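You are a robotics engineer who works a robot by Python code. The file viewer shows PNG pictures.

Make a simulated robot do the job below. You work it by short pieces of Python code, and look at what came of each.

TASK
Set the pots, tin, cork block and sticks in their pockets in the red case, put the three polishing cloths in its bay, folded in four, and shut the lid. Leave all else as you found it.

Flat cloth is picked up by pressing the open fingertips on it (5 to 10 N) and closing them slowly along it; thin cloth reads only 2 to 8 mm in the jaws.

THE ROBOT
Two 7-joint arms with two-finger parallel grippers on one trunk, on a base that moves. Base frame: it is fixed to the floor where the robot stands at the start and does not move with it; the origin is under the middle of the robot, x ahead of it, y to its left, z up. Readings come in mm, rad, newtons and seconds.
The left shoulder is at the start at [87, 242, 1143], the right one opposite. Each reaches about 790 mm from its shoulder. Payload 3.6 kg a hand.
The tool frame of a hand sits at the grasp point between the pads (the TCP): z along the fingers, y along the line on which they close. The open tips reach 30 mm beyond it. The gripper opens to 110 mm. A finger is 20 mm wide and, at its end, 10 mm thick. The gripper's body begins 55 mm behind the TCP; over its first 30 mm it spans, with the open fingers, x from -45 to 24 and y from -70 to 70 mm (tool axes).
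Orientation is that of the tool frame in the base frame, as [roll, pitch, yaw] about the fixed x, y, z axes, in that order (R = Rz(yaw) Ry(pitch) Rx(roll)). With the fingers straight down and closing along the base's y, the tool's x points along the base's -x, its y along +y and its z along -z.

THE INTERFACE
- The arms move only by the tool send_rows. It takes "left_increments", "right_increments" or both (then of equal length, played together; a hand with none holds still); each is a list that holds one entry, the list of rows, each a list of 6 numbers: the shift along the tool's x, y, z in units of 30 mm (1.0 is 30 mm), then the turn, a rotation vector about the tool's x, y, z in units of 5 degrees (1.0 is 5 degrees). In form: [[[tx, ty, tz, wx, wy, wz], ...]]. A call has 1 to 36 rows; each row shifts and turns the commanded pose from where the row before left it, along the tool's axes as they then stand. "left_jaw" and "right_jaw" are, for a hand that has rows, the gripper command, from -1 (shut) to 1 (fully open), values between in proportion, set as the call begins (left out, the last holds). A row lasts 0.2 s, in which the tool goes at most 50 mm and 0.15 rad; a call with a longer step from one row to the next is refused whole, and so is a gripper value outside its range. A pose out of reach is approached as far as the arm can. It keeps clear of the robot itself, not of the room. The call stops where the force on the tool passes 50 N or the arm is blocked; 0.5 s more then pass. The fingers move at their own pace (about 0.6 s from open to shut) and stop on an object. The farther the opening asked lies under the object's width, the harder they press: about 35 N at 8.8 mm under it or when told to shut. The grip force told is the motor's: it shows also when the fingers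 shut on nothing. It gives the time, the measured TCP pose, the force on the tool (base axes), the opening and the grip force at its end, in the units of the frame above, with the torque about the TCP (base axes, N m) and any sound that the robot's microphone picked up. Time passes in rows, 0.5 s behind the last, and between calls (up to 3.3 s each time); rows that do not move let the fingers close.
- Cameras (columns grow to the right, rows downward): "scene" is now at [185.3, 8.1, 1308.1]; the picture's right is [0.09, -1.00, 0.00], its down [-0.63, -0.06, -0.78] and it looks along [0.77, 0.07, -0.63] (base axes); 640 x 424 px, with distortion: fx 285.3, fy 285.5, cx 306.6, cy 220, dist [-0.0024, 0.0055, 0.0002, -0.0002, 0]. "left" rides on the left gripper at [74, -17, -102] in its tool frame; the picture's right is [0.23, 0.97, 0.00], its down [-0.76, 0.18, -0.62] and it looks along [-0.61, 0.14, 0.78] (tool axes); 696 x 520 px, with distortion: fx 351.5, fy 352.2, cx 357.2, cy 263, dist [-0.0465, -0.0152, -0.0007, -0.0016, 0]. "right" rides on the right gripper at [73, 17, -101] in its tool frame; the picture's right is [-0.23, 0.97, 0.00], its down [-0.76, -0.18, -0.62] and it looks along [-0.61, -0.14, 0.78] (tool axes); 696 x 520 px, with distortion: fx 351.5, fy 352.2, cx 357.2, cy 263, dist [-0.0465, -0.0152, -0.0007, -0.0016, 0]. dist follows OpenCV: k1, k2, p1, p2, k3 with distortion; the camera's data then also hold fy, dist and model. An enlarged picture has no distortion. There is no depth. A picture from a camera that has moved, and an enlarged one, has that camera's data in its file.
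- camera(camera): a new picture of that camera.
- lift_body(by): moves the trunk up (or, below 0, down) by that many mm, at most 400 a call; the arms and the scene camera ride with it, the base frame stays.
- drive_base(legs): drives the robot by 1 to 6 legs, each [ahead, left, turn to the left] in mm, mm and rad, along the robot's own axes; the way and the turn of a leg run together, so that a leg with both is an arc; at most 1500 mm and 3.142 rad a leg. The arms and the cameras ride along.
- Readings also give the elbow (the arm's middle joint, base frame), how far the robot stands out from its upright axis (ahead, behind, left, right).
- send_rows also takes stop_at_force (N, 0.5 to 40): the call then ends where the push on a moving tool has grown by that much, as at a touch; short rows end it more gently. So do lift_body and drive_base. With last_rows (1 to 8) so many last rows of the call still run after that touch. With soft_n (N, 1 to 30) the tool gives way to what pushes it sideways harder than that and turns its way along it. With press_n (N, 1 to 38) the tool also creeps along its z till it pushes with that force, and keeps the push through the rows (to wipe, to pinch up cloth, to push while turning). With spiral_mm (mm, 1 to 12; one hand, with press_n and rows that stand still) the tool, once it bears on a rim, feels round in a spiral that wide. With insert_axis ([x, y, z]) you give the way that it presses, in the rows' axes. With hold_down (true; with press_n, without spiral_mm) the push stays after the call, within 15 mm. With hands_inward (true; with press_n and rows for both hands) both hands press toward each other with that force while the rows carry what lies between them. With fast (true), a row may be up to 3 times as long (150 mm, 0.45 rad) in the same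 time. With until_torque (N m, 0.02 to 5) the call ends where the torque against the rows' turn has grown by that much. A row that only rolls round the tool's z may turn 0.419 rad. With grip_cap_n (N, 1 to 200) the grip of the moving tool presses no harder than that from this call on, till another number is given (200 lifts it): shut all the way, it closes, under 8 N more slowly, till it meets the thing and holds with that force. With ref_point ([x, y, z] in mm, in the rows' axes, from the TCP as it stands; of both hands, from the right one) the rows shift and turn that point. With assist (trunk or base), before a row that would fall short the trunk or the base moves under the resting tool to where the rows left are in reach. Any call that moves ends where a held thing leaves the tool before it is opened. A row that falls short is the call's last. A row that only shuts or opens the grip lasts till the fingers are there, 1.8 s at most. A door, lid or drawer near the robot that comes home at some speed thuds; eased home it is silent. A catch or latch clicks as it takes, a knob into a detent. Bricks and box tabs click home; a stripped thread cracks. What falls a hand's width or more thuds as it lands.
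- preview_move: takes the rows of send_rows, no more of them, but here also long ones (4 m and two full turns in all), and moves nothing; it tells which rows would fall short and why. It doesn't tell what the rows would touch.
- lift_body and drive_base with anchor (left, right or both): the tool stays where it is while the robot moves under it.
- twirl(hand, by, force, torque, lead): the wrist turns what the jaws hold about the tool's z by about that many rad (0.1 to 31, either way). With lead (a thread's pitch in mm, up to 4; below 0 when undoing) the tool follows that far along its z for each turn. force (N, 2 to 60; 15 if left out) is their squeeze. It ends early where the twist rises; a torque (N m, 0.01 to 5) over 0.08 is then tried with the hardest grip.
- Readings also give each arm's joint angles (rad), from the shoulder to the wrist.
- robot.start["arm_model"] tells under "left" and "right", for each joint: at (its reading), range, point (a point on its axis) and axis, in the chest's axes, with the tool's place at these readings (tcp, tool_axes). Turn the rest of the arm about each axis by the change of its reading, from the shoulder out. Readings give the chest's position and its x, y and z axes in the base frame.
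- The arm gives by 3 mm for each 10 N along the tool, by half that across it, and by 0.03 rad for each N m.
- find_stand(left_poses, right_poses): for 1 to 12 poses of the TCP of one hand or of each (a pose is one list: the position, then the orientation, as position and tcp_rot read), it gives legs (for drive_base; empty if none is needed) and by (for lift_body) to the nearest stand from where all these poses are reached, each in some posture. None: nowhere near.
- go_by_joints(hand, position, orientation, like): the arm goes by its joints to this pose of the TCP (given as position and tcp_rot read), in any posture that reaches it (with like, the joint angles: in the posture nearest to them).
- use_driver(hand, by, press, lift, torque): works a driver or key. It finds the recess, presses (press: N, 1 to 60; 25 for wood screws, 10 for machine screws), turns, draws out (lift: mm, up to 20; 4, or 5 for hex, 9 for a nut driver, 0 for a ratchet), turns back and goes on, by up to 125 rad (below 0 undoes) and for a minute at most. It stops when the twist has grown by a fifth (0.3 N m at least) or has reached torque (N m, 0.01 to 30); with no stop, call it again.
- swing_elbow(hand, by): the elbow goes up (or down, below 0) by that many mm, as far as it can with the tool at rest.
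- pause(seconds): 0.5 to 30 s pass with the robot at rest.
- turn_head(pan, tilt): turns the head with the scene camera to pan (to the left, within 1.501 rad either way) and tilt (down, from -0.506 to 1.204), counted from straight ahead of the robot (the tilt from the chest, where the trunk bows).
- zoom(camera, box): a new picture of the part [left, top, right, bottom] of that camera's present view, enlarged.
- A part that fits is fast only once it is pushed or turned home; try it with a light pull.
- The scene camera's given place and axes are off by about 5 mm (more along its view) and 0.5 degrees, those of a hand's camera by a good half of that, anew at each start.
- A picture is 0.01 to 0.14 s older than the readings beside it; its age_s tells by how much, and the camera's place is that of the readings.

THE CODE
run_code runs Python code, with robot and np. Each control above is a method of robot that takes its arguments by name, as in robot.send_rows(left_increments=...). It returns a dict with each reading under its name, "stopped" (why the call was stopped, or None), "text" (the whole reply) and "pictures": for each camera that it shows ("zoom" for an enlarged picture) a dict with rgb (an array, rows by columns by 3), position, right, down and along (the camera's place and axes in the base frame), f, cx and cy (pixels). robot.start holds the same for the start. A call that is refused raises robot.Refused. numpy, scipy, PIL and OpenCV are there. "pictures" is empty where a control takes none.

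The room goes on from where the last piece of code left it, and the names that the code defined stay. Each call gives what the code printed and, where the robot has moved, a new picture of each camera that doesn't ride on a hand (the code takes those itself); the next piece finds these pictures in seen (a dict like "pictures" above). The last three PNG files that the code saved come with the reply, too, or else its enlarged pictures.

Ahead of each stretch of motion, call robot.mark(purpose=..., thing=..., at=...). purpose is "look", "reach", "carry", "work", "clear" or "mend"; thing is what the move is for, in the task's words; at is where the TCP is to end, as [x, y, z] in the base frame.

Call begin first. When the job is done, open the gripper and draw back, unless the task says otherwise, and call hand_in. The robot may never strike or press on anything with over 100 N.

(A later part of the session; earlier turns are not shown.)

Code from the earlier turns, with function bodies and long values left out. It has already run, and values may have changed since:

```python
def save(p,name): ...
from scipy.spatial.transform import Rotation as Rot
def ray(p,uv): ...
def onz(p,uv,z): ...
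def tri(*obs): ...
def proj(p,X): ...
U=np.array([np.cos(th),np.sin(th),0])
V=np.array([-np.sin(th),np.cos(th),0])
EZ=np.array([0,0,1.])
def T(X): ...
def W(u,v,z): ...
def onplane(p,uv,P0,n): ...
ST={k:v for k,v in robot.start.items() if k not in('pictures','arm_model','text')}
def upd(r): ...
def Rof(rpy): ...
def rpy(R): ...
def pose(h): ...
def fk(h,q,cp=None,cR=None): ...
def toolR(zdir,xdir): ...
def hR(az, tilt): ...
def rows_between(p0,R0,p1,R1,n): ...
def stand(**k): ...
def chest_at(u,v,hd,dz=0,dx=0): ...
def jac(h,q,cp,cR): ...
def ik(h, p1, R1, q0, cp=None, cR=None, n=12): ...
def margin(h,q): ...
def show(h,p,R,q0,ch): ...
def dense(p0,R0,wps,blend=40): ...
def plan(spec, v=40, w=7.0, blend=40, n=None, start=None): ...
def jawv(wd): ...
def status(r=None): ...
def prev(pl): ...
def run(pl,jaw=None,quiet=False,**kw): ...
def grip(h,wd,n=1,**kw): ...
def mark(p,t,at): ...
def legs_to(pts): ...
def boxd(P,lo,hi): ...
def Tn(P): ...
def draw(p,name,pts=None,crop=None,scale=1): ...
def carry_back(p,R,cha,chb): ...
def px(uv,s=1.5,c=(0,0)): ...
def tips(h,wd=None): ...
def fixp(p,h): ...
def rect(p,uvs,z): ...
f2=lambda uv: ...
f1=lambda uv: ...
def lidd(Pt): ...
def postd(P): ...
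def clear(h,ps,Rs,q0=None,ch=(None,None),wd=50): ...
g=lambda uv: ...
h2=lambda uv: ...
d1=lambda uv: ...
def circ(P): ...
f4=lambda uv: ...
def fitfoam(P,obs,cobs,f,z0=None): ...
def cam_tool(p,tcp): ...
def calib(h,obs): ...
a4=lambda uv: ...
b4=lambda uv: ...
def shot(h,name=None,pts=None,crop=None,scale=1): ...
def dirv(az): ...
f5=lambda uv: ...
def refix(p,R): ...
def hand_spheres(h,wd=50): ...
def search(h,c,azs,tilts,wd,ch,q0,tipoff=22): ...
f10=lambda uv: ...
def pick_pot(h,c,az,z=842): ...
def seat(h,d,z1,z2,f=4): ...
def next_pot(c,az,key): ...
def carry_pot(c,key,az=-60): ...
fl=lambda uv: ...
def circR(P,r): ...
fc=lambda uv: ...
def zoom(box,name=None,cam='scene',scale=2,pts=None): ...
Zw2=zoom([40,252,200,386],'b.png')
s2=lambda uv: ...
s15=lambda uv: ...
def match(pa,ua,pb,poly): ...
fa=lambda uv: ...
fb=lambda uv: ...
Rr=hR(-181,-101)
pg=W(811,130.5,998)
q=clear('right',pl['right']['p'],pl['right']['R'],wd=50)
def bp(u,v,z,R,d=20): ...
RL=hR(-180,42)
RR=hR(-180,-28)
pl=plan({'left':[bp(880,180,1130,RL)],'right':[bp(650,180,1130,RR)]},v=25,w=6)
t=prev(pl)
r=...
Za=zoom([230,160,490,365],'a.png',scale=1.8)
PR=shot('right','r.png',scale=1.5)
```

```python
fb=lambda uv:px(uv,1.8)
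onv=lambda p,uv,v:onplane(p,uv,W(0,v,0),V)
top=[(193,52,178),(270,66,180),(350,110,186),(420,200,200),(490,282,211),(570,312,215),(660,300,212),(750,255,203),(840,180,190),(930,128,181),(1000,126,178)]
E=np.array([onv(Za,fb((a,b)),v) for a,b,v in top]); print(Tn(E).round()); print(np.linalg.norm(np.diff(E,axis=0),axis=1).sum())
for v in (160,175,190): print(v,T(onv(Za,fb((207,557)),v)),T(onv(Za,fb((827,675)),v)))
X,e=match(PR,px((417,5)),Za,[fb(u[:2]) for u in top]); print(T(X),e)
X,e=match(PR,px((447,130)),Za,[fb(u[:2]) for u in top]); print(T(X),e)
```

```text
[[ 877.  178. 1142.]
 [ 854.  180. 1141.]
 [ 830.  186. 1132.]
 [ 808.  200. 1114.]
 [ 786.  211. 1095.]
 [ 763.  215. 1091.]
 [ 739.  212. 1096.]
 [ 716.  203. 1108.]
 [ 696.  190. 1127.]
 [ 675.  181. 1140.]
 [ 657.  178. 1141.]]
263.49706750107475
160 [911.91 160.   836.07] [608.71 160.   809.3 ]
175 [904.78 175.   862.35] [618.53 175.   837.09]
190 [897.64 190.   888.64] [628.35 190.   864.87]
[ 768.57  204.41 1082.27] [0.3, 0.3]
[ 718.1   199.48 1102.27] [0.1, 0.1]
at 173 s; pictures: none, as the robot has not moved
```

```python
ZT=796.
print('white',T(onz(Zw2,s2((952,525)),800)),T(onz(Zw2,s2((868,638)),800)),T(onz(Zw2,s2((778,330)),800)))
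RL=hR(-180,40); RR=hR(-180,-28)
def Ru(a): return Rot.from_rotvec(U*np.radians(a)).as_matrix()   # +: fingertips swing toward +v
def two(uc,sep,v,z,a=0,dv=0): return bp(uc+sep/2,v+dv/2,z,Ru(a)@RL),bp(uc-sep/2,v-dv/2,z,Ru(a)@RR)
def plan2(L,**k): return plan({'left':[x[0] for x in L],'right':[x[1] for x in L]},**k)
for a in (-25,-35,-45):
    l,r_=two(690,268,265,815,a)
    for h,(p_,R_) in (('left',l),('right',r_)):
        S=hand_spheres(h,20); P=Tn(S[:,:3]@R_.T+p_); zz=P[:,2]-S[:,3]; print(a,h,'finger low %.0f body low %.0f'%(zz[:16].min(),zz[16:].min()),'cam',P[-1].round(),'wrist',P[-2].round())
pl=plan2([two(690,268,295,1100)],v=20)
t=prev(pl); print(t)
if t.startswith('every'):
    mark('work','polishing cloths',pl['right']['p'][-1]); r=run(pl)
    r=upd(robot.turn_head(pan=-0.1,tilt=1.0))
    S9=shot('scene','s.png',scale=2)
```

```text
white [993.87 321.89 800.  ] [1007.25  348.84  800.  ] [1056.12  270.95  800.  ]
-25 left finger low 797 body low 822 cam [972. 301. 852.] wrist [959. 333. 961.]
-25 right finger low 798 body low 842 cam [566. 315. 962.] wrist [457. 343. 983.]
-35 left finger low 796 body low 815 cam [972. 307. 845.] wrist [959. 357. 947.]
-35 right finger low 796 body low 828 cam [566. 339. 951.] wrist [457. 371. 967.]
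-45 left finger low 794 body low 804 cam [972. 311. 837.] wrist [959. 379. 929.]
-45 right finger low 795 body low 812 cam [566. 362. 936.] wrist [457. 396. 946.]
every row is in reach
left T [ 836.   295.  1114.3] F [-1.7, 0.3, 0.8] w 2.0 g 19.4 q [1.74, 0.84, -1.05, 2.44, 2.31, -1.43, 0.5] elb [1228.  299. 1156.]
right T [ 545.4  295.  1116.3] F [-0.7, 1.4, 0.3] w 2.0 g 21.1 q [1.88, 1.36, -1.11, 2.38, -1.46, 1.8, -0.99] elb [ 229.  434. 1169.]
base [768. 612.] -90.0 chest [1192.2, 733.5, 1147.8]
>> left joints allow a turn about the tool's z of: [4.363, -3.491]
>> right joints allow a turn about the tool's z of: [4.014, -1.92]
at 176 s; pictures: scene, s.png
```

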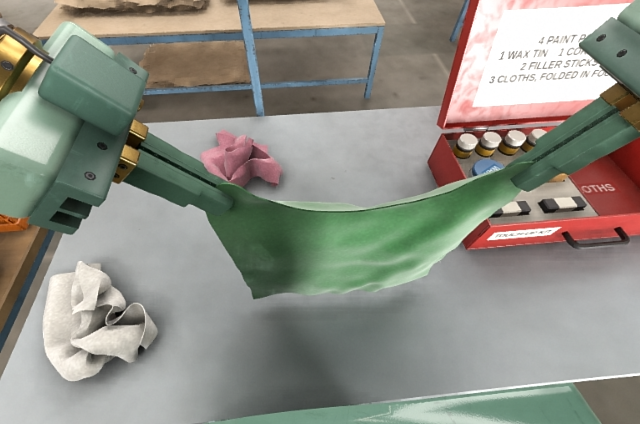

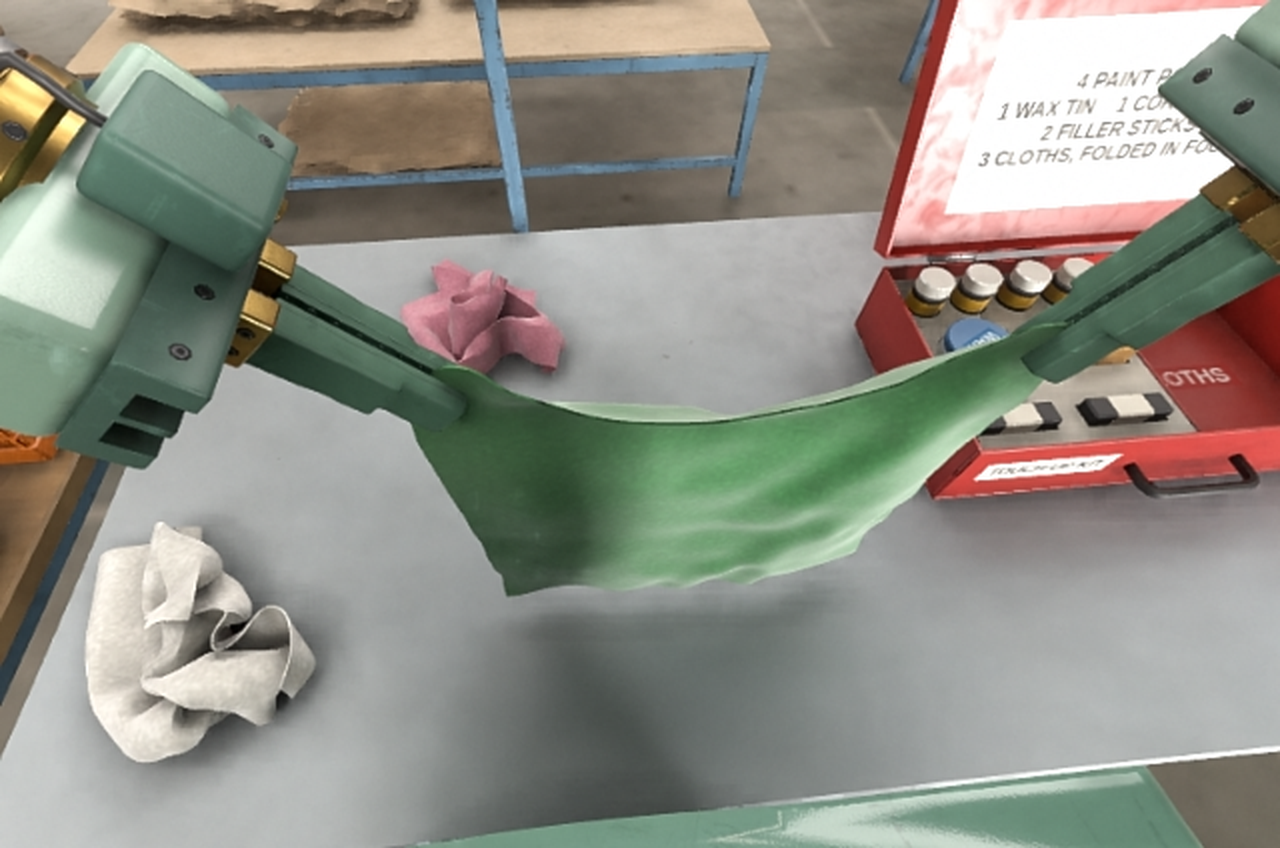

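```python
pl=plan2([two(678,271,205,1035),two(678,271,95,945,12)],v=16,blend=60)
t=prev(pl); print(t)
for h in('left','right'): clear(h,pl[h]['p'],pl[h]['R'],wd=3)
if t.startswith('every'):
    mark('work','polishing cloths',pl['right']['p'][-1]); r=run(pl)
    S9=shot('scene'); Za=zoom([210,120,500,330],'a.png',scale=2)
    PL=shot('left','l.png',scale=1.3)
```

```text
every row is in reach
left lid/hand 377 lid/arm 470 case 369 table 136 post 293 | J4 margin 0.08 err 0
right lid/hand 68 lid/arm 79 case 112 table 136 post 197 | J4 margin 0.13 err 0
left T [827.2  91.6 960.3] F [-1.5, 0.5, 0.8] w 2.0 g 20.0 q [1.4, 0.56, -1.18, 1.55, 2.29, -1.55, -0.16] elb [1156.  262. 1058.]
right T [533.   90.6 962.9] F [-0.5, 2.0, 1.1] w 2.0 g 21.3 q [1.63, 0.91, -1.45, 1.52, -1.68, 1.76, -1.47] elb [ 302.  310. 1123.]
base [768. 612.] -90.0 chest [1192.4, 733.7, 1148.9]
>> left joints allow a turn about the tool's z of: [3.491, -3.665]
>> right joints allow a turn about the tool's z of: [4.538, -1.396]
at 182 s; pictures: scene, a.png, l.png
```

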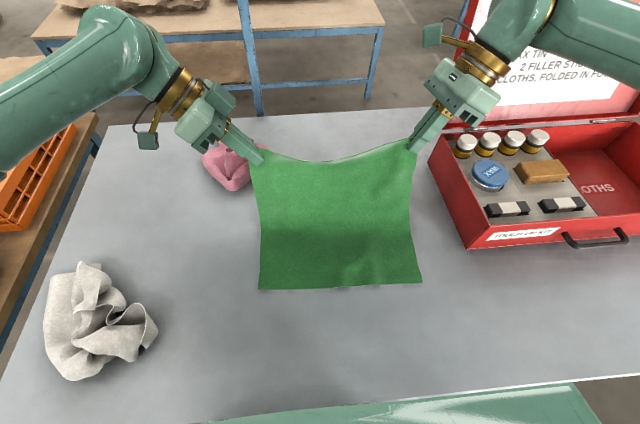

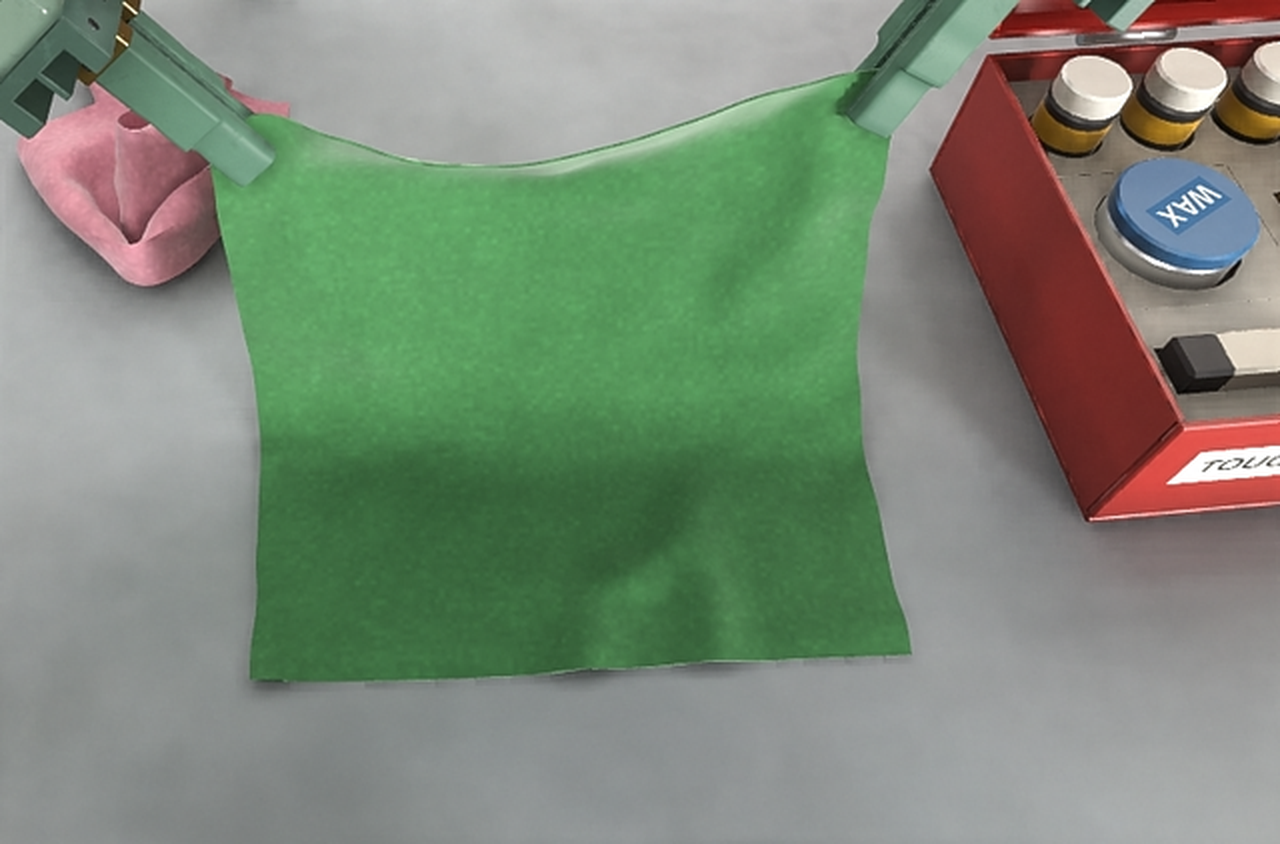

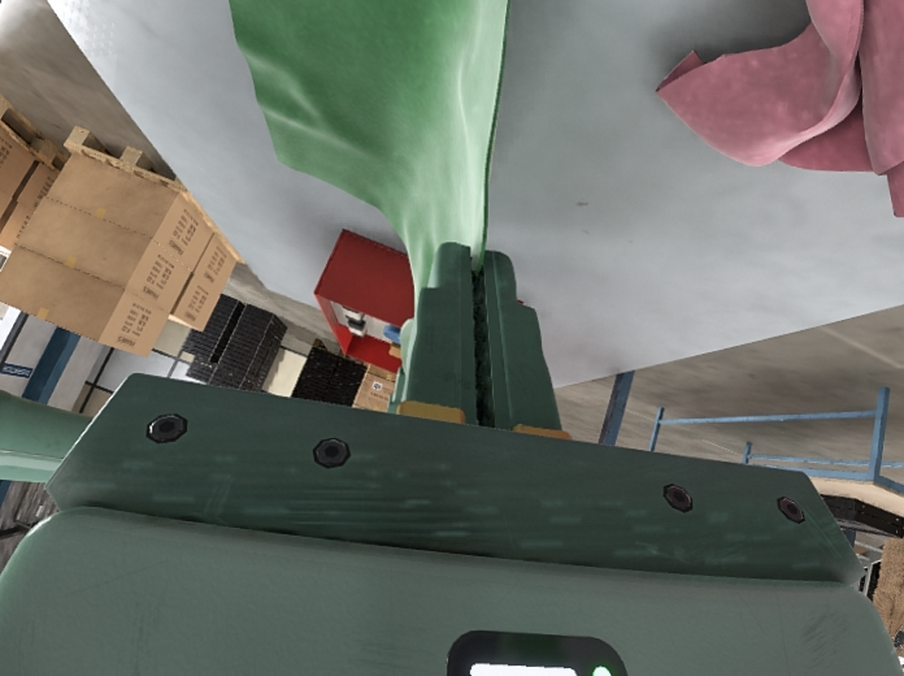

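```python
bl=T(onz(Za,s2((250,679)),798)); br=T(onz(Za,s2((912,653)),798)); print(bl,br,np.linalg.norm(bl-br))
for h in('left','right'):
    p_,R_=pose(h); print(h,proj(Za,[p_+R_@np.array([x,s*11,30]) for x in(-10,10) for s in(-1,1)])*2+.5)
top=[(248,116,93),(330,137,97),(410,162,102),(500,166,103),(600,151,101),(700,120,97),(800,85,94),(875,69,93)]
E=np.array([onv(Za,s2((a,b)),v) for a,b,v in top]); print(Tn(E).round()); print(np.linalg.norm(np.diff(E,axis=0),axis=1).sum())
```

```text
[832.78 268.16 798.  ] [541.71 284.32 798.  ] 291.52331011800817
left [[276.31 159.79]
 [276.84 129.97]
 [242.99 188.92]
 [244.56 158.7 ]]
right [[899.61 139.84]
 [881.05 111.93]
 [864.37 123.34]
 [846.62  95.5 ]]
[[810.  93. 959.]
 [778.  97. 948.]
 [746. 102. 936.]
 [708. 103. 931.]
 [666. 101. 934.]
 [624.  97. 944.]
 [584.  94. 956.]
 [553.  93. 961.]]
265.5920782691302
at 182 s; pictures: none, as the robot has not moved
```

```python
pl=plan2([two(680,275,140,925,0,-5),two(683,276,195,895,-15,-11),two(685,276,236,858,-28,-15),two(685,276,255,826,-35,-16)],v=16,w=5,blend=30)
t=prev(pl); print(t)
for h in('left','right'): clear(h,pl[h]['p'],pl[h]['R'],wd=3)
if t.startswith('every'):
    mark('work','polishing cloths',pl['right']['p'][-1]); r=run(pl)
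    Za=zoom([210,170,500,330],'a.png',scale=2)
    PL=shot('left','l.png',scale=1.3); PR=shot('right','r.png',scale=1.3)
```

```text
right hand would fall short: row 14, 16 (row 14: joint 4 at its end (1 is at the shoulder); short by 15.0 mm and 0.052 rad; the last pose is in reach with the trunk moved by 50.0 mm; with assist the robot looks for a place from which the rows are in reach)
left lid/hand 378 lid/arm 472 case 370 table 16 post 293 | J4 margin 0.10 err 0
right lid/hand 68 lid/arm 80 case 49 table 16 post 197 | J5 margin -0.21 err 0
at 182 s; pictures: scene
```

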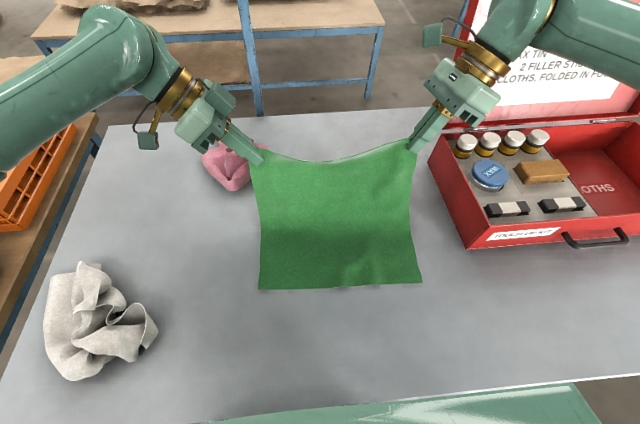

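```python
for cs in [(768,660),(768,690),(720,690),(700,720)]:
    ch=chest_at(*cs,-90); print(cs)
    for h in('left','right'):
        q,e,_=ik(h,*pose(h),ST[h+'_joint angles'],*ch); print(clear(h,pl[h]['p'],pl[h]['R'],q,ch,3))
```

```text
(768, 660)
left lid/hand 378 lid/arm 472 case 370 table 16 post 293 | J4 margin 0.22 err 0
[ 0.7   0.84 -1.14  2.3   0.75 -0.95 -0.18]
right lid/hand 68 lid/arm 80 case 49 table 16 post 197 | J5 margin 0.06 err 0
[ 0.99  1.42 -1.49  2.4  -2.81  0.63 -0.48]
(768, 690)
left lid/hand 378 lid/arm 472 case 370 table 16 post 293 | J4 margin 0.31 err 0
[ 0.75  0.81 -1.12  2.2   0.84 -0.93 -0.26]
right lid/hand 68 lid/arm 80 case 49 table 16 post 197 | J4 margin 0.19 err 0
[ 1.02  1.36 -1.44  2.32 -2.66  0.64 -0.59]
(720, 690)
left lid/hand 378 lid/arm 472 case 370 table 16 post 293 | J4 margin 0.29 err 0
[ 0.67  0.95 -1.02  2.22  0.96 -0.82 -0.43]
right lid/hand 68 lid/arm 80 case 49 table 16 post 197 | J5 margin 0.02 err 0
[ 1.02  1.21 -1.44  2.35 -2.85  0.83 -0.5 ]
(700, 720)
left lid/hand 378 lid/arm 472 case 370 table 16 post 293 | J5 margin 0.38 err 0
[ 0.7   0.96 -0.98  2.12  1.12 -0.78 -0.6 ]
right lid/hand 68 lid/arm 80 case 49 table 16 post 197 | J5 margin 0.07 err 0
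[ 1.07  1.09 -1.43  2.26 -2.8   0.87 -0.54]
at 182 s; pictures: none, as the robot has not moved
```

```python
mark('work','polishing cloths',pose('right')[0])
r=upd(robot.drive_base(legs=[[-78,0,0]],anchor='both')); status(r)
Za=zoom([210,110,500,300],'b.png',scale=1.5)
pl=plan2([two(680,275,140,925,0,-5),two(683,276,195,895,-15,-11),two(685,276,236,858,-28,-15),two(685,276,255,826,-35,-16)],v=16,w=5,blend=30)
t=prev(pl); print(t)
if t.startswith('every'):
    mark('work','polishing cloths',pl['right']['p'][-1]); r=run(pl)
    Za=zoom([210,150,480,290],'a.png',scale=2)
    PL=shot('left','l.png',scale=1.3); PR=shot('right')
```

```text
left T [828.   93.3 960.5] F [-1.2, 0.5, 0.6] w 2.0 g 20.2 q [1.48, 0.35, -1.15, 1.07, 2.37, -1.71, -0.34] elb [1097.  312. 1074.]
right T [534.4  92.5 963.3] F [-0.6, 1.9, 0.9] w 2.0 g 21.7 q [1.7, 0.65, -1.52, 1.03, -1.7, 1.89, -1.75] elb [ 364.  337. 1132.]
base [772. 690.] -89.5 chest [1182.1, 812.9, 1149.0]
every row is in reach
left T [836.1 255.1 838. ] F [-1.9, -0.2, 0.8] w 2.0 g 19.9 q [0.75, 0.79, -1.11, 2.18, 0.86, -0.92, -0.3] elb [1218.  468.  952.]
right T [537.6 272.8 839.7] F [-0.9, 1.1, 0.3] w 2.0 g 21.5 q [0.98, 1.35, -1.41, 2.3, -2.65, 0.63, -0.61] elb [ 231.  529. 1082.]
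base [772. 690.] -89.5 chest [1181.9, 812.5, 1149.1]
>> left joints allow a turn about the tool's z of: [4.363, -4.014]
>> right joints allow a turn about the tool's z of: [5.061, -2.793]
at 188 s; pictures: scene, b.png, a.png, l.png
```

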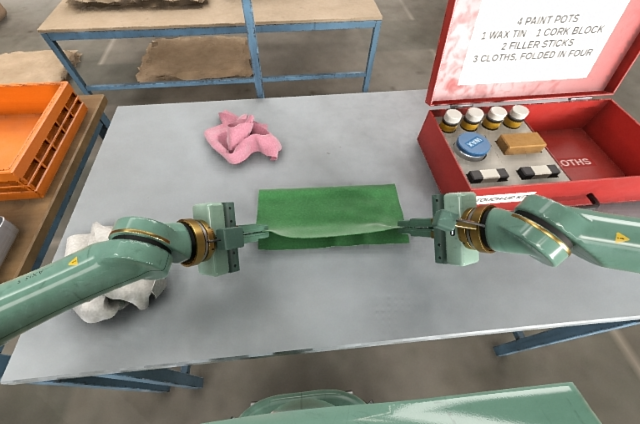

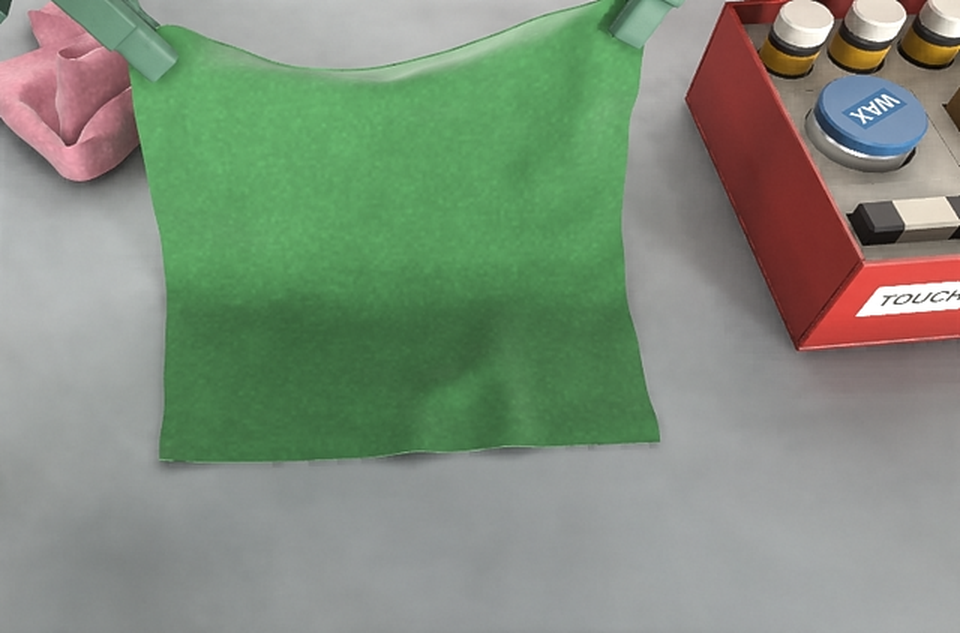

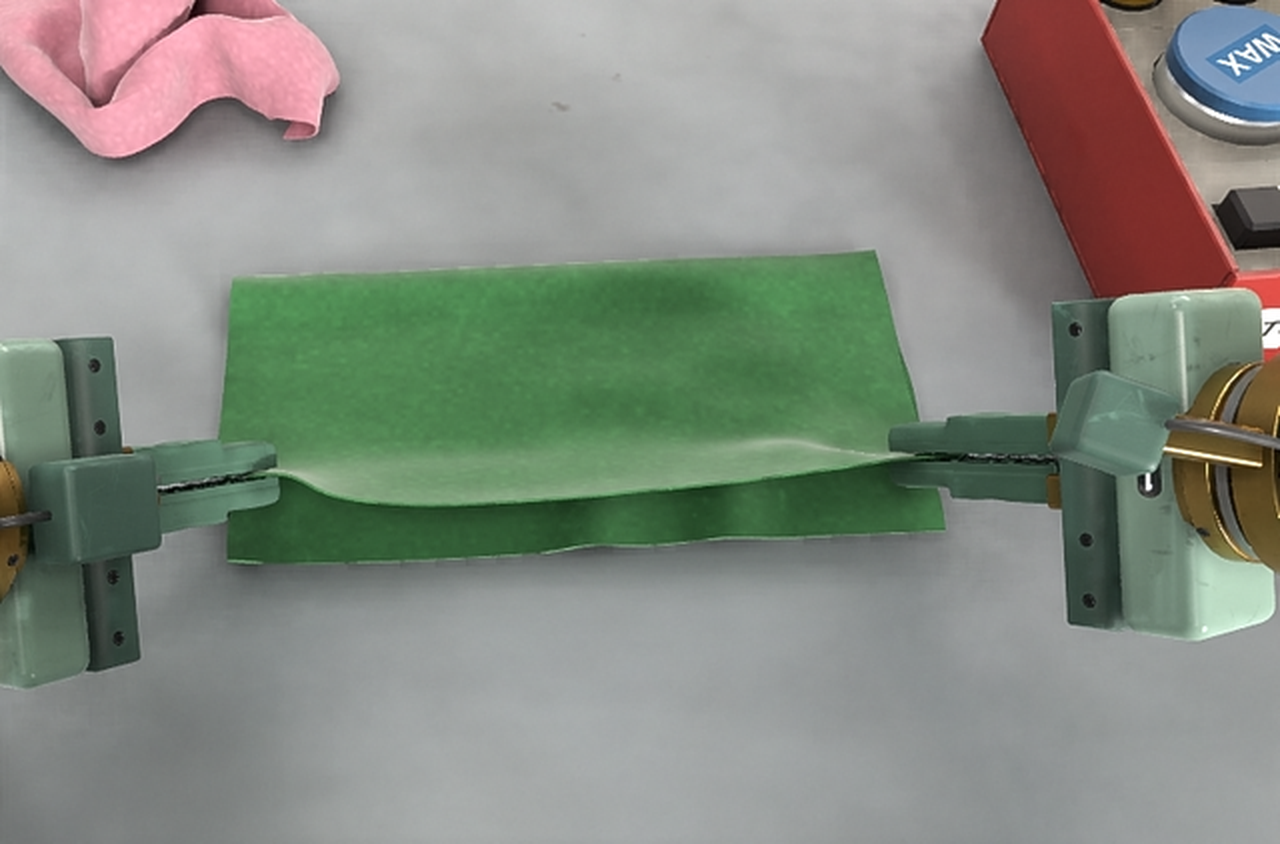

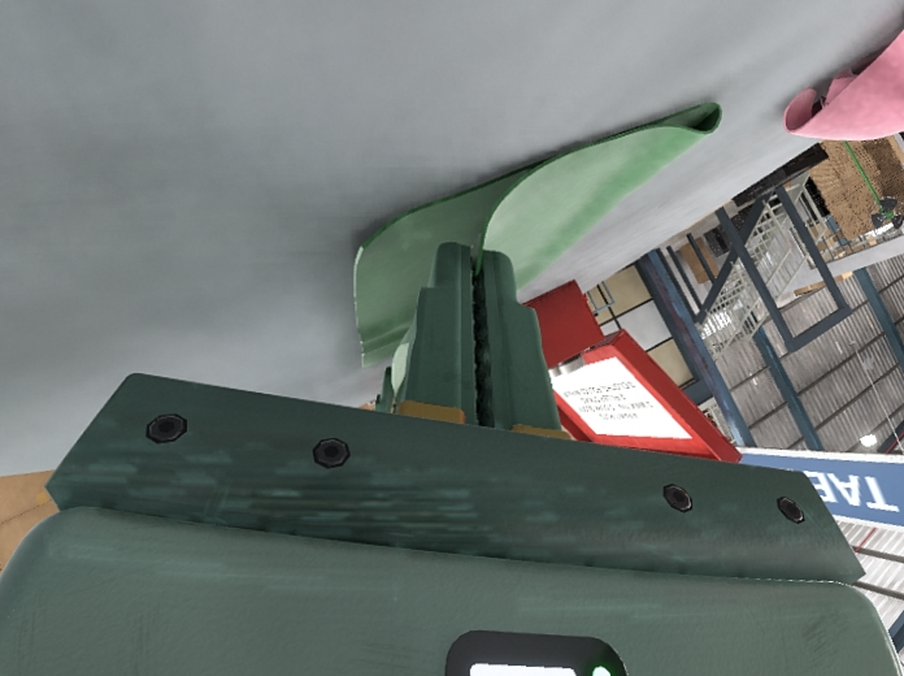

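```python
for n,uv,z in [('bl',(227,561),799),('br',(945,528),798),('cl',(232,279),803),('cr',(875,250),803)]: print(n,T(onz(Za,s2(uv),z)))
f13=lambda uv:px(uv,1.3)
print([T(onplane(PL,f13(uv),W(829,0,0),U)).round() for uv in [(358,247),(400,217),(500,180),(600,137),(712,102),(721,115),(708,132),(670,123),(560,158),(510,193),(484,235),(478,272)]])
```

```text
bl [833.   270.22 799.  ]
br [542.01 282.23 798.  ]
cl [829.79 129.33 803.  ]
cr [534.8  140.16 803.  ]
[array([829., 271., 803.]), array([829., 256., 799.]), array([829., 222., 799.]), array([829., 181., 797.]), array([829., 129., 799.]), array([829., 128., 805.]), array([829., 138., 809.]), array([829., 152., 801.]), array([829., 199., 799.]), array([829., 221., 804.]), array([829., 235., 814.]), array([829., 242., 824.])]
at 188 s; pictures: none, as the robot has not moved
```

```python
def handdist(pl,wl=40,wr=40):
    SL=hand_spheres('left',wl); SR=hand_spheres('right',wr); o=[]
    for a,Ra,b,Rb in zip(pl['left']['p'],pl['left']['R'],pl['right']['p'],pl['right']['R']):
        A=SL[:,:3]@Ra.T+a; B=SR[:,:3]@Rb.T+b
        o.append((np.linalg.norm(A[:,None]-B[None],axis=2)-SL[:,3][:,None]-SR[:,3][None]).min())
    return round(min(o))
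def Rv(a): return Rot.from_rotvec(V*np.radians(a)).as_matrix()   # +: fingertips swing toward -u
def Rz(a): return Rot.from_euler('z',a,degrees=True).as_matrix()
PLn=Rv(-5)@hR(-90,10); PRn=Rv(-5)@hR(-270,10)
pL,RLc=pose('left'); pR,RRc=pose('right')
pl=plan({'left':[(pL-RLc[:,2]*35+EZ*5,RLc),(W(760,280,925),hR(-150,25)),bp(556,265,860,PLn)],'right':[(pR-RRc[:,2]*35+EZ*5,RRc),(W(535,190,930),hR(-225,-5)),bp(552,155,860,PRn)]},blend=50)
print(handdist(pl),prev(pl),len(pl['left']['rows']))
for h in('left','right'): print(clear(h,pl[h]['p'],pl[h]['R'],wd=40))
for h,R_ in(('left',PLn),('right',PRn)): print([T(bp(556,265,806,R_)[0]+R_@np.array([0,s*22,30])).round(1) for s in(-1,1)])
```

```text
44 left hand would fall short: row 18, 19 (row 18: joint 2 at its end (1 is at the shoulder); short by 18.0 mm and 0.087 rad; no clear posture reaches the last pose from here; it does with the base -71.0 mm ahead and -71.0 to the left; it does with the tool turned by [-0.035, 0.262, -0.052] rad about the base axes; with assist the robot looks for a place from which the rows are in reach) 19
left lid/hand 267 lid/arm 308 case 78 table 4 post 447 | J2 margin -0.18 err 0
[ 1.39 -0.58 -1.43  0.87  1.63 -2.08  2.09]
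right lid/hand 89 lid/arm 144 case 57 table 4 post 267 | J4 margin 0.14 err 0
[ 1.43  0.66 -1.31  1.43 -2.33  2.04  0.06]
[array([534.9, 263.3, 794.3]), array([578.8, 263.3, 798.1])]
[array([578.8, 266.7, 798.1]), array([534.9, 266.7, 794.3])]
at 188 s; pictures: scene
```

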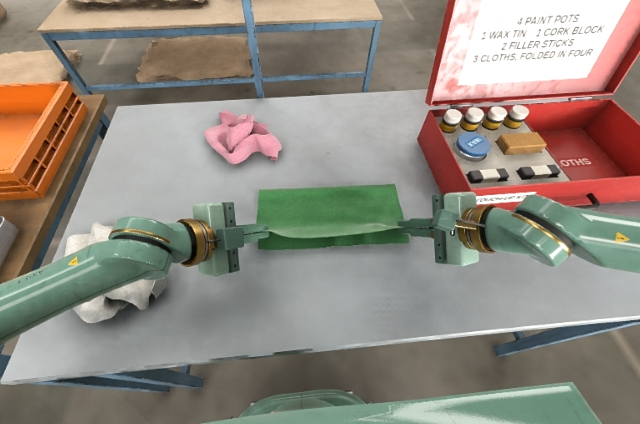

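```python
D1=(575,685,-90); chD=chest_at(*D1); ch0=(np.array(ST['chest position']),np.array(ST['chest axes']).T)
tl=carry_back(*bp(556,265,875,PLn),chD,ch0); tr=carry_back(*bp(552,152,875,PRn),chD,ch0); print(T(tl[0]),T(tr[0]))
pl=plan({'left':[(pL-RLc[:,2]*35+EZ*8,RLc),(W(820,285,915),hR(-155,25)),tl],'right':[(pR-RRc[:,2]*35+EZ*8,RRc),(W(600,200,925),hR(-225,-5)),tr]},blend=50,w=7.5)
t=prev(pl); print(handdist(pl),t,len(pl['left']['rows']))
for h in('left','right'): print(clear(h,pl[h]['p'],pl[h]['R'],wd=18))
if t.startswith('every'):
    mark('clear','polishing cloths',tr[0])
    r=upd(robot.send_rows(left_increments=[[[0]*6]],right_increments=[[[0]*6]],left_jaw=jawv(18),right_jaw=jawv(18))); status(r)
    Za=zoom([210,150,480,290],'b.png',scale=1.5)
    r=run(pl,quiet=True)
    mark('reach','polishing cloths',W(552,152,895))
    r=upd(robot.drive_base(legs=legs_to([D1]))); status(r)
    PL=shot('left','l.png',scale=1.6); PR=shot('right','r.png',scale=1.6)
```

```text
[750.2  277.12 898.51] [746.89 157.16 898.85]
47 every row is in reach 18
left lid/hand 372 lid/arm 412 case 255 table 11 post 455 | J4 margin 0.18 err 0
[ 1.55  0.12 -1.57  1.84  1.93 -2.12  2.42]
right lid/hand 218 lid/arm 257 case 57 table 11 post 268 | J4 margin 0.12 err 0
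[ 1.46  0.18 -1.29  1.24 -2.44  2.1   0.3 ]
left T [836.  255.1 838.4] F [-2.1, 0.1, 1.2] w 18.2 g 0.2 q [0.75, 0.79, -1.11, 2.18, 0.86, -0.92, -0.3] elb [1218.  468.  952.]
right T [537.7 272.3 840.5] F [-1.1, 1.3, 0.5] w 18.2 g 0.1 q [0.99, 1.35, -1.41, 2.3, -2.64, 0.63, -0.61] elb [ 231.  529. 1083.]
base [772. 690.] -89.5 chest [1182.0, 812.6, 1149.1]
>> left joints allow a turn about the tool's z of: [4.363, -4.014]
>> right joints allow a turn about the tool's z of: [5.061, -2.793]
left T [545.6 273.6 899.2] F [-0.3, -0.3, 0.1] w 18.2 g 0.0 q [1.56, 0.12, -1.58, 1.84, 1.94, -2.1, 2.42] elb [ 818.  291. 1086.]
right T [540.  153.5 898.5] F [-0.4, 0.7, 0.5] w 18.2 g 0.1 q [1.48, 0.18, -1.32, 1.24, -2.41, 2.08, 0.31] elb [ 298.  301. 1067.]
base [575. 684.] -90.5 chest [984.6, 784.0, 1149.1]
at 194 s; pictures: scene, b.png, l.png, r.png
```

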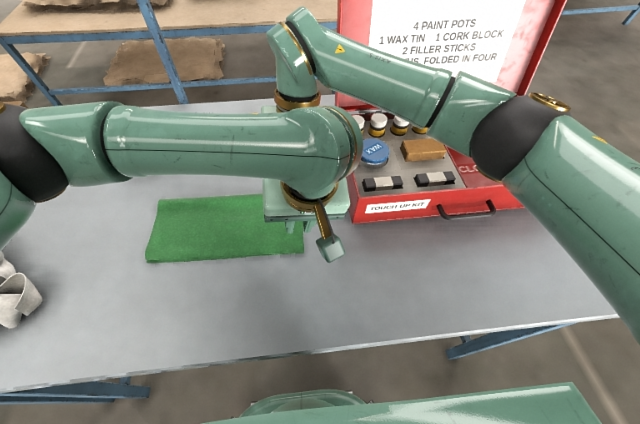

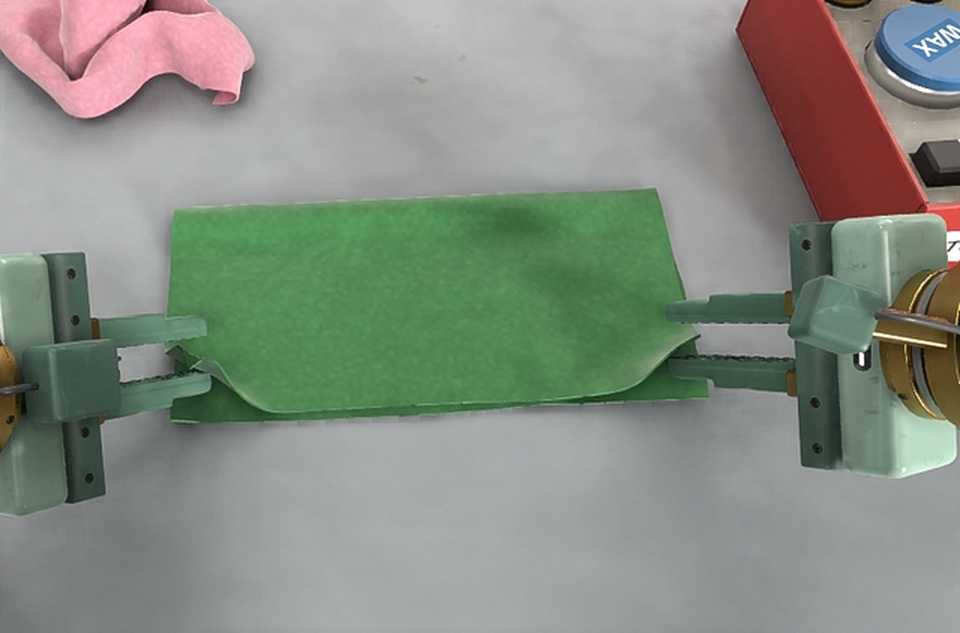

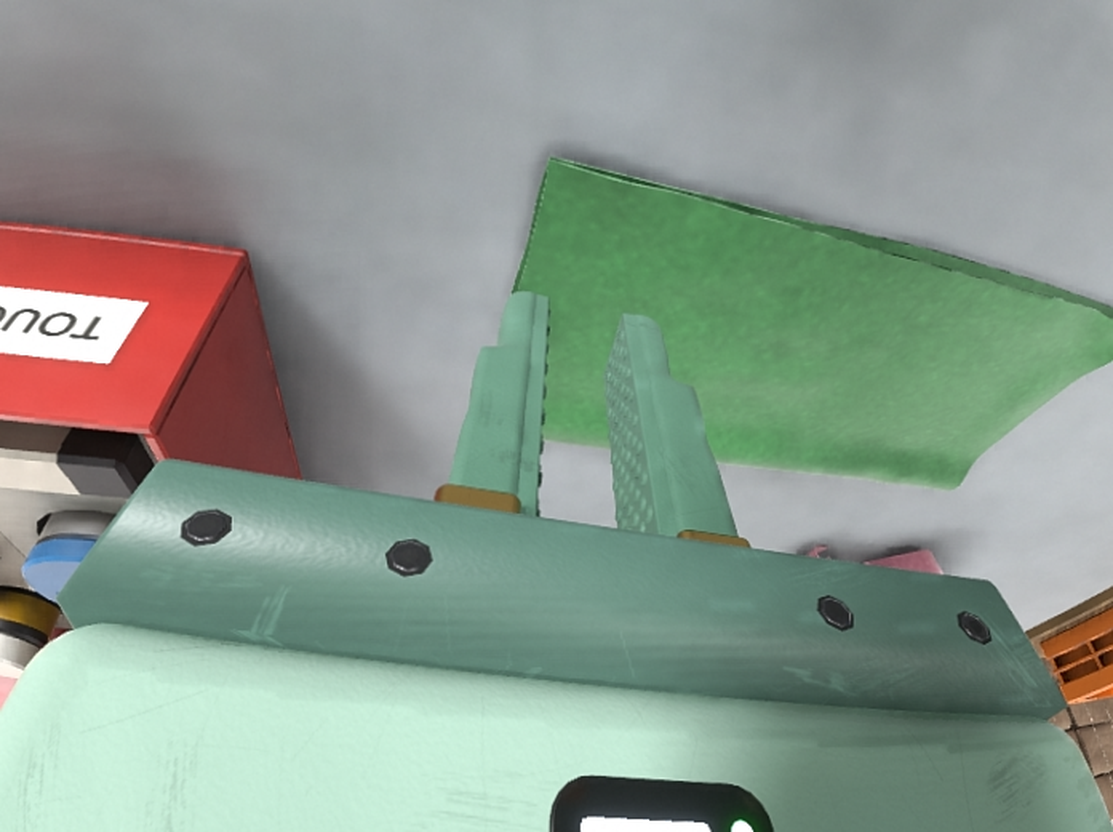

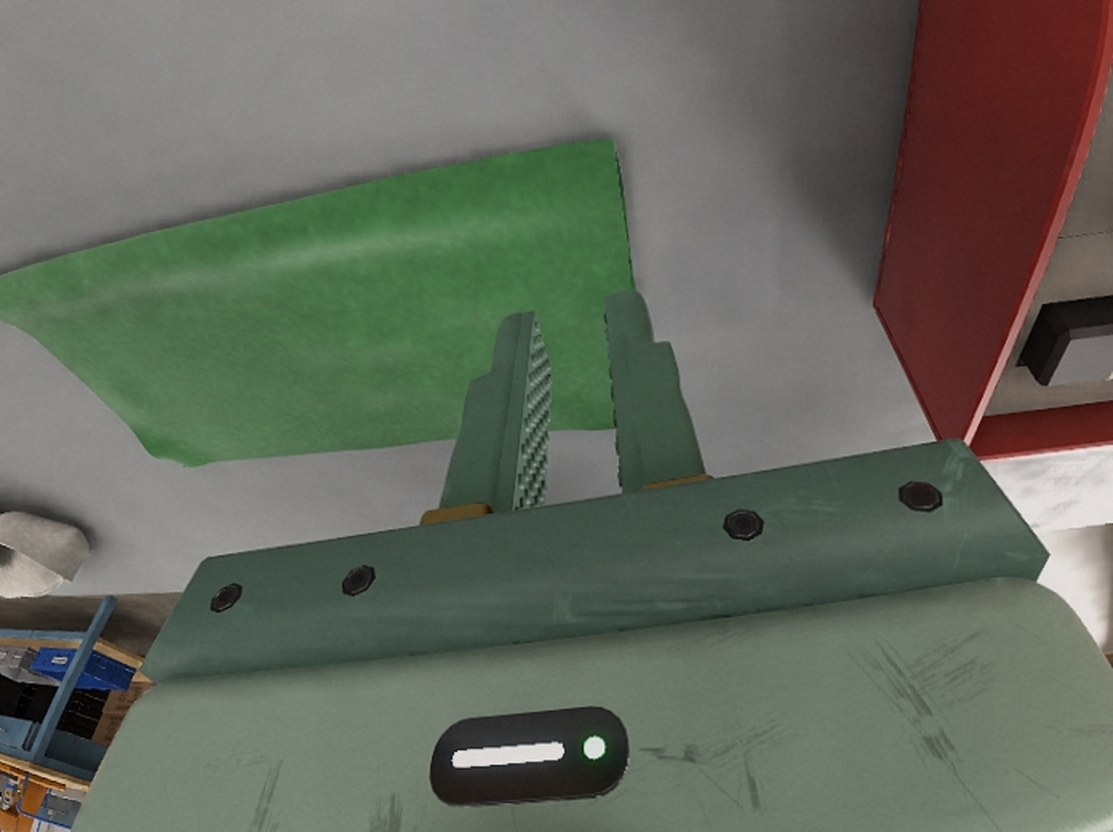

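```python
f16=lambda uv:px(uv,1.6)
a1,a2=T(onz(PL,f16((550,158)),799)),T(onz(PL,f16((517,285)),799)); b1,b2=T(onz(PR,f16((613,138)),802)),T(onz(PR,f16((632,290)),799)); print(a1,a2,b1,b2)
OP=46
def pinch_pose(edge_u,v,R,ztip):
    # fingertip centre so that the outer pad stands 4 mm outside the edge
    return W(edge_u-4+OP/2,v,ztip)-R[:,2]*30
Ln=Rz(-2.5)@PLn; Rn=Rz(-2.5)@PRn
vl=a1[1]-15; ul=np.interp(vl,[a2[1],a1[1]],[a2[0],a1[0]]); vr=b1[1]+16; ur=np.interp(vr,[b1[1],b2[1]],[b1[0],b2[0]])
print(ul,vl,ur,vr)
pl=plan({'left':[(pinch_pose(ul,vl,Ln,816),Ln)],'right':[(pinch_pose(ur,vr,Rn,816),Rn)]},v=20); print(handdist(pl,46,46),prev(pl))
mark('reach','polishing cloths',pinch_pose(ur,vr,Rn,802))
r=run(pl,jaw={'left':OP,'right':OP})
PL=shot('left','l.png',crop=(190,40,550,290),scale=3); PR=shot('right','r.png',crop=(190,40,550,290),scale=3)
```

```text
[540.4  282.81 799.  ] [537.3  231.26 799.  ] [527.52 134.77 802.  ] [531.1  196.76 799.  ]
539.4979255055246 267.8097354438795 528.4430771681722 150.77241808607323
51 every row is in reach
left T [556.5 273.9 845.8] F [-0.3, -0.1, -0.1] w 45.9 g 0.0 q [1.44, 0.16, -1.62, 1.83, 1.75, -2.04, 2.32] elb [ 831.  301. 1046.]
right T [545.  145.2 845.5] F [-0.5, 0.2, 0.9] w 45.9 g 0.1 q [1.39, 0.13, -1.32, 1.12, -2.43, 1.96, 0.32] elb [ 313.  309. 1041.]
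base [575. 683.] -90.5 chest [984.9, 784.1, 1149.2]
>> left joints allow a turn about the tool's z of: [5.411, -0.698]
>> right joints allow a turn about the tool's z of: [2.793, -3.491]
at 196 s; pictures: scene, l.png, r.png
```

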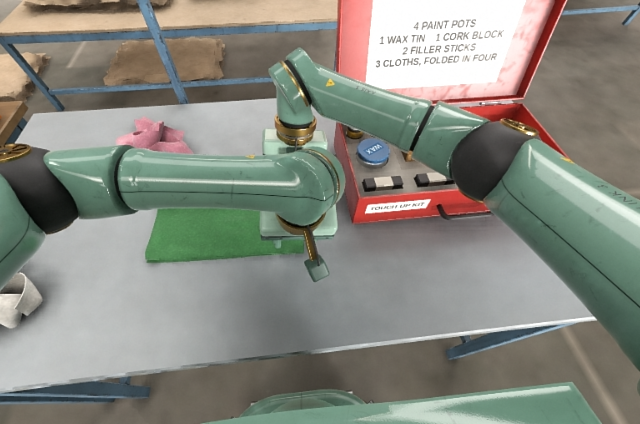

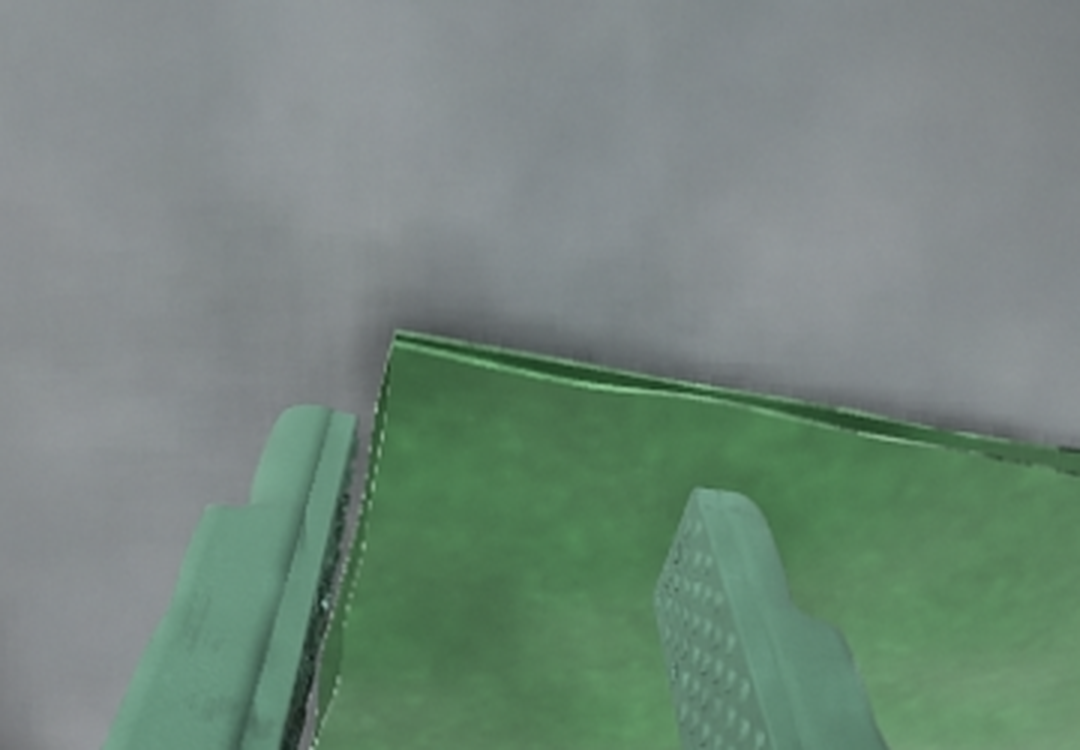

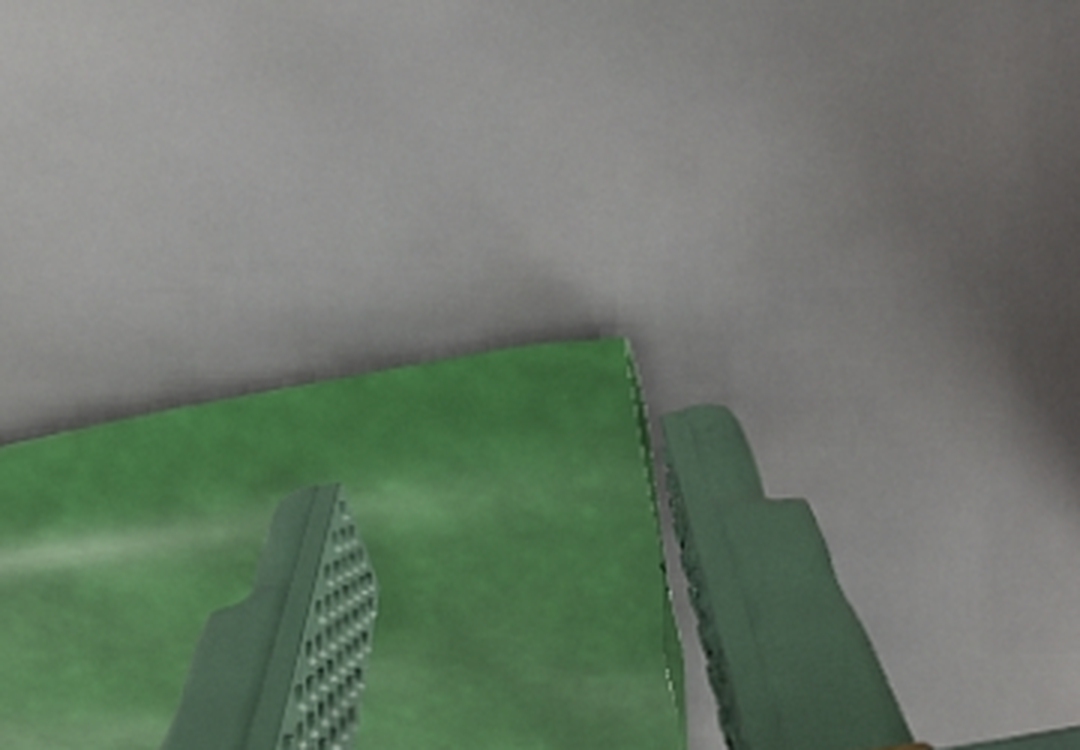

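```python
def both(wd,n=1,**kw):
    return upd(robot.send_rows(left_increments=[[[0]*6]*n],right_increments=[[[0]*6]*n],left_jaw=jawv(wd),right_jaw=jawv(wd),**kw))
mark('work','polishing cloths',pinch_pose(ur,vr,Rn,802))
r=both(OP,n=8,press_n=7); status(r)
PL=shot('left','l.png',crop=(190,40,550,290),scale=2.5); PR=shot('right','r.png',crop=(190,40,550,290),scale=2.5)
```

```text
left T [557.3 271.5 832.3] F [1.7, 0.7, 9.0] w 45.5 g 0.0 q [1.4, 0.16, -1.62, 1.8, 1.7, -2.01, 2.28] elb [ 832.  306. 1036.]
right T [546.7 149.1 829.8] F [-1.7, -1.4, 9.3] w 45.9 g 0.5 q [1.36, 0.13, -1.33, 1.1, -2.44, 1.93, 0.33] elb [ 316.  311. 1033.]
base [575. 684.] -90.5 chest [985.0, 785.5, 1149.7]
>> left joints allow a turn about the tool's z of: [5.236, -0.698]
>> right joints allow a turn about the tool's z of: [2.793, -3.491]
at 198 s; pictures: scene, l.png, r.png
```

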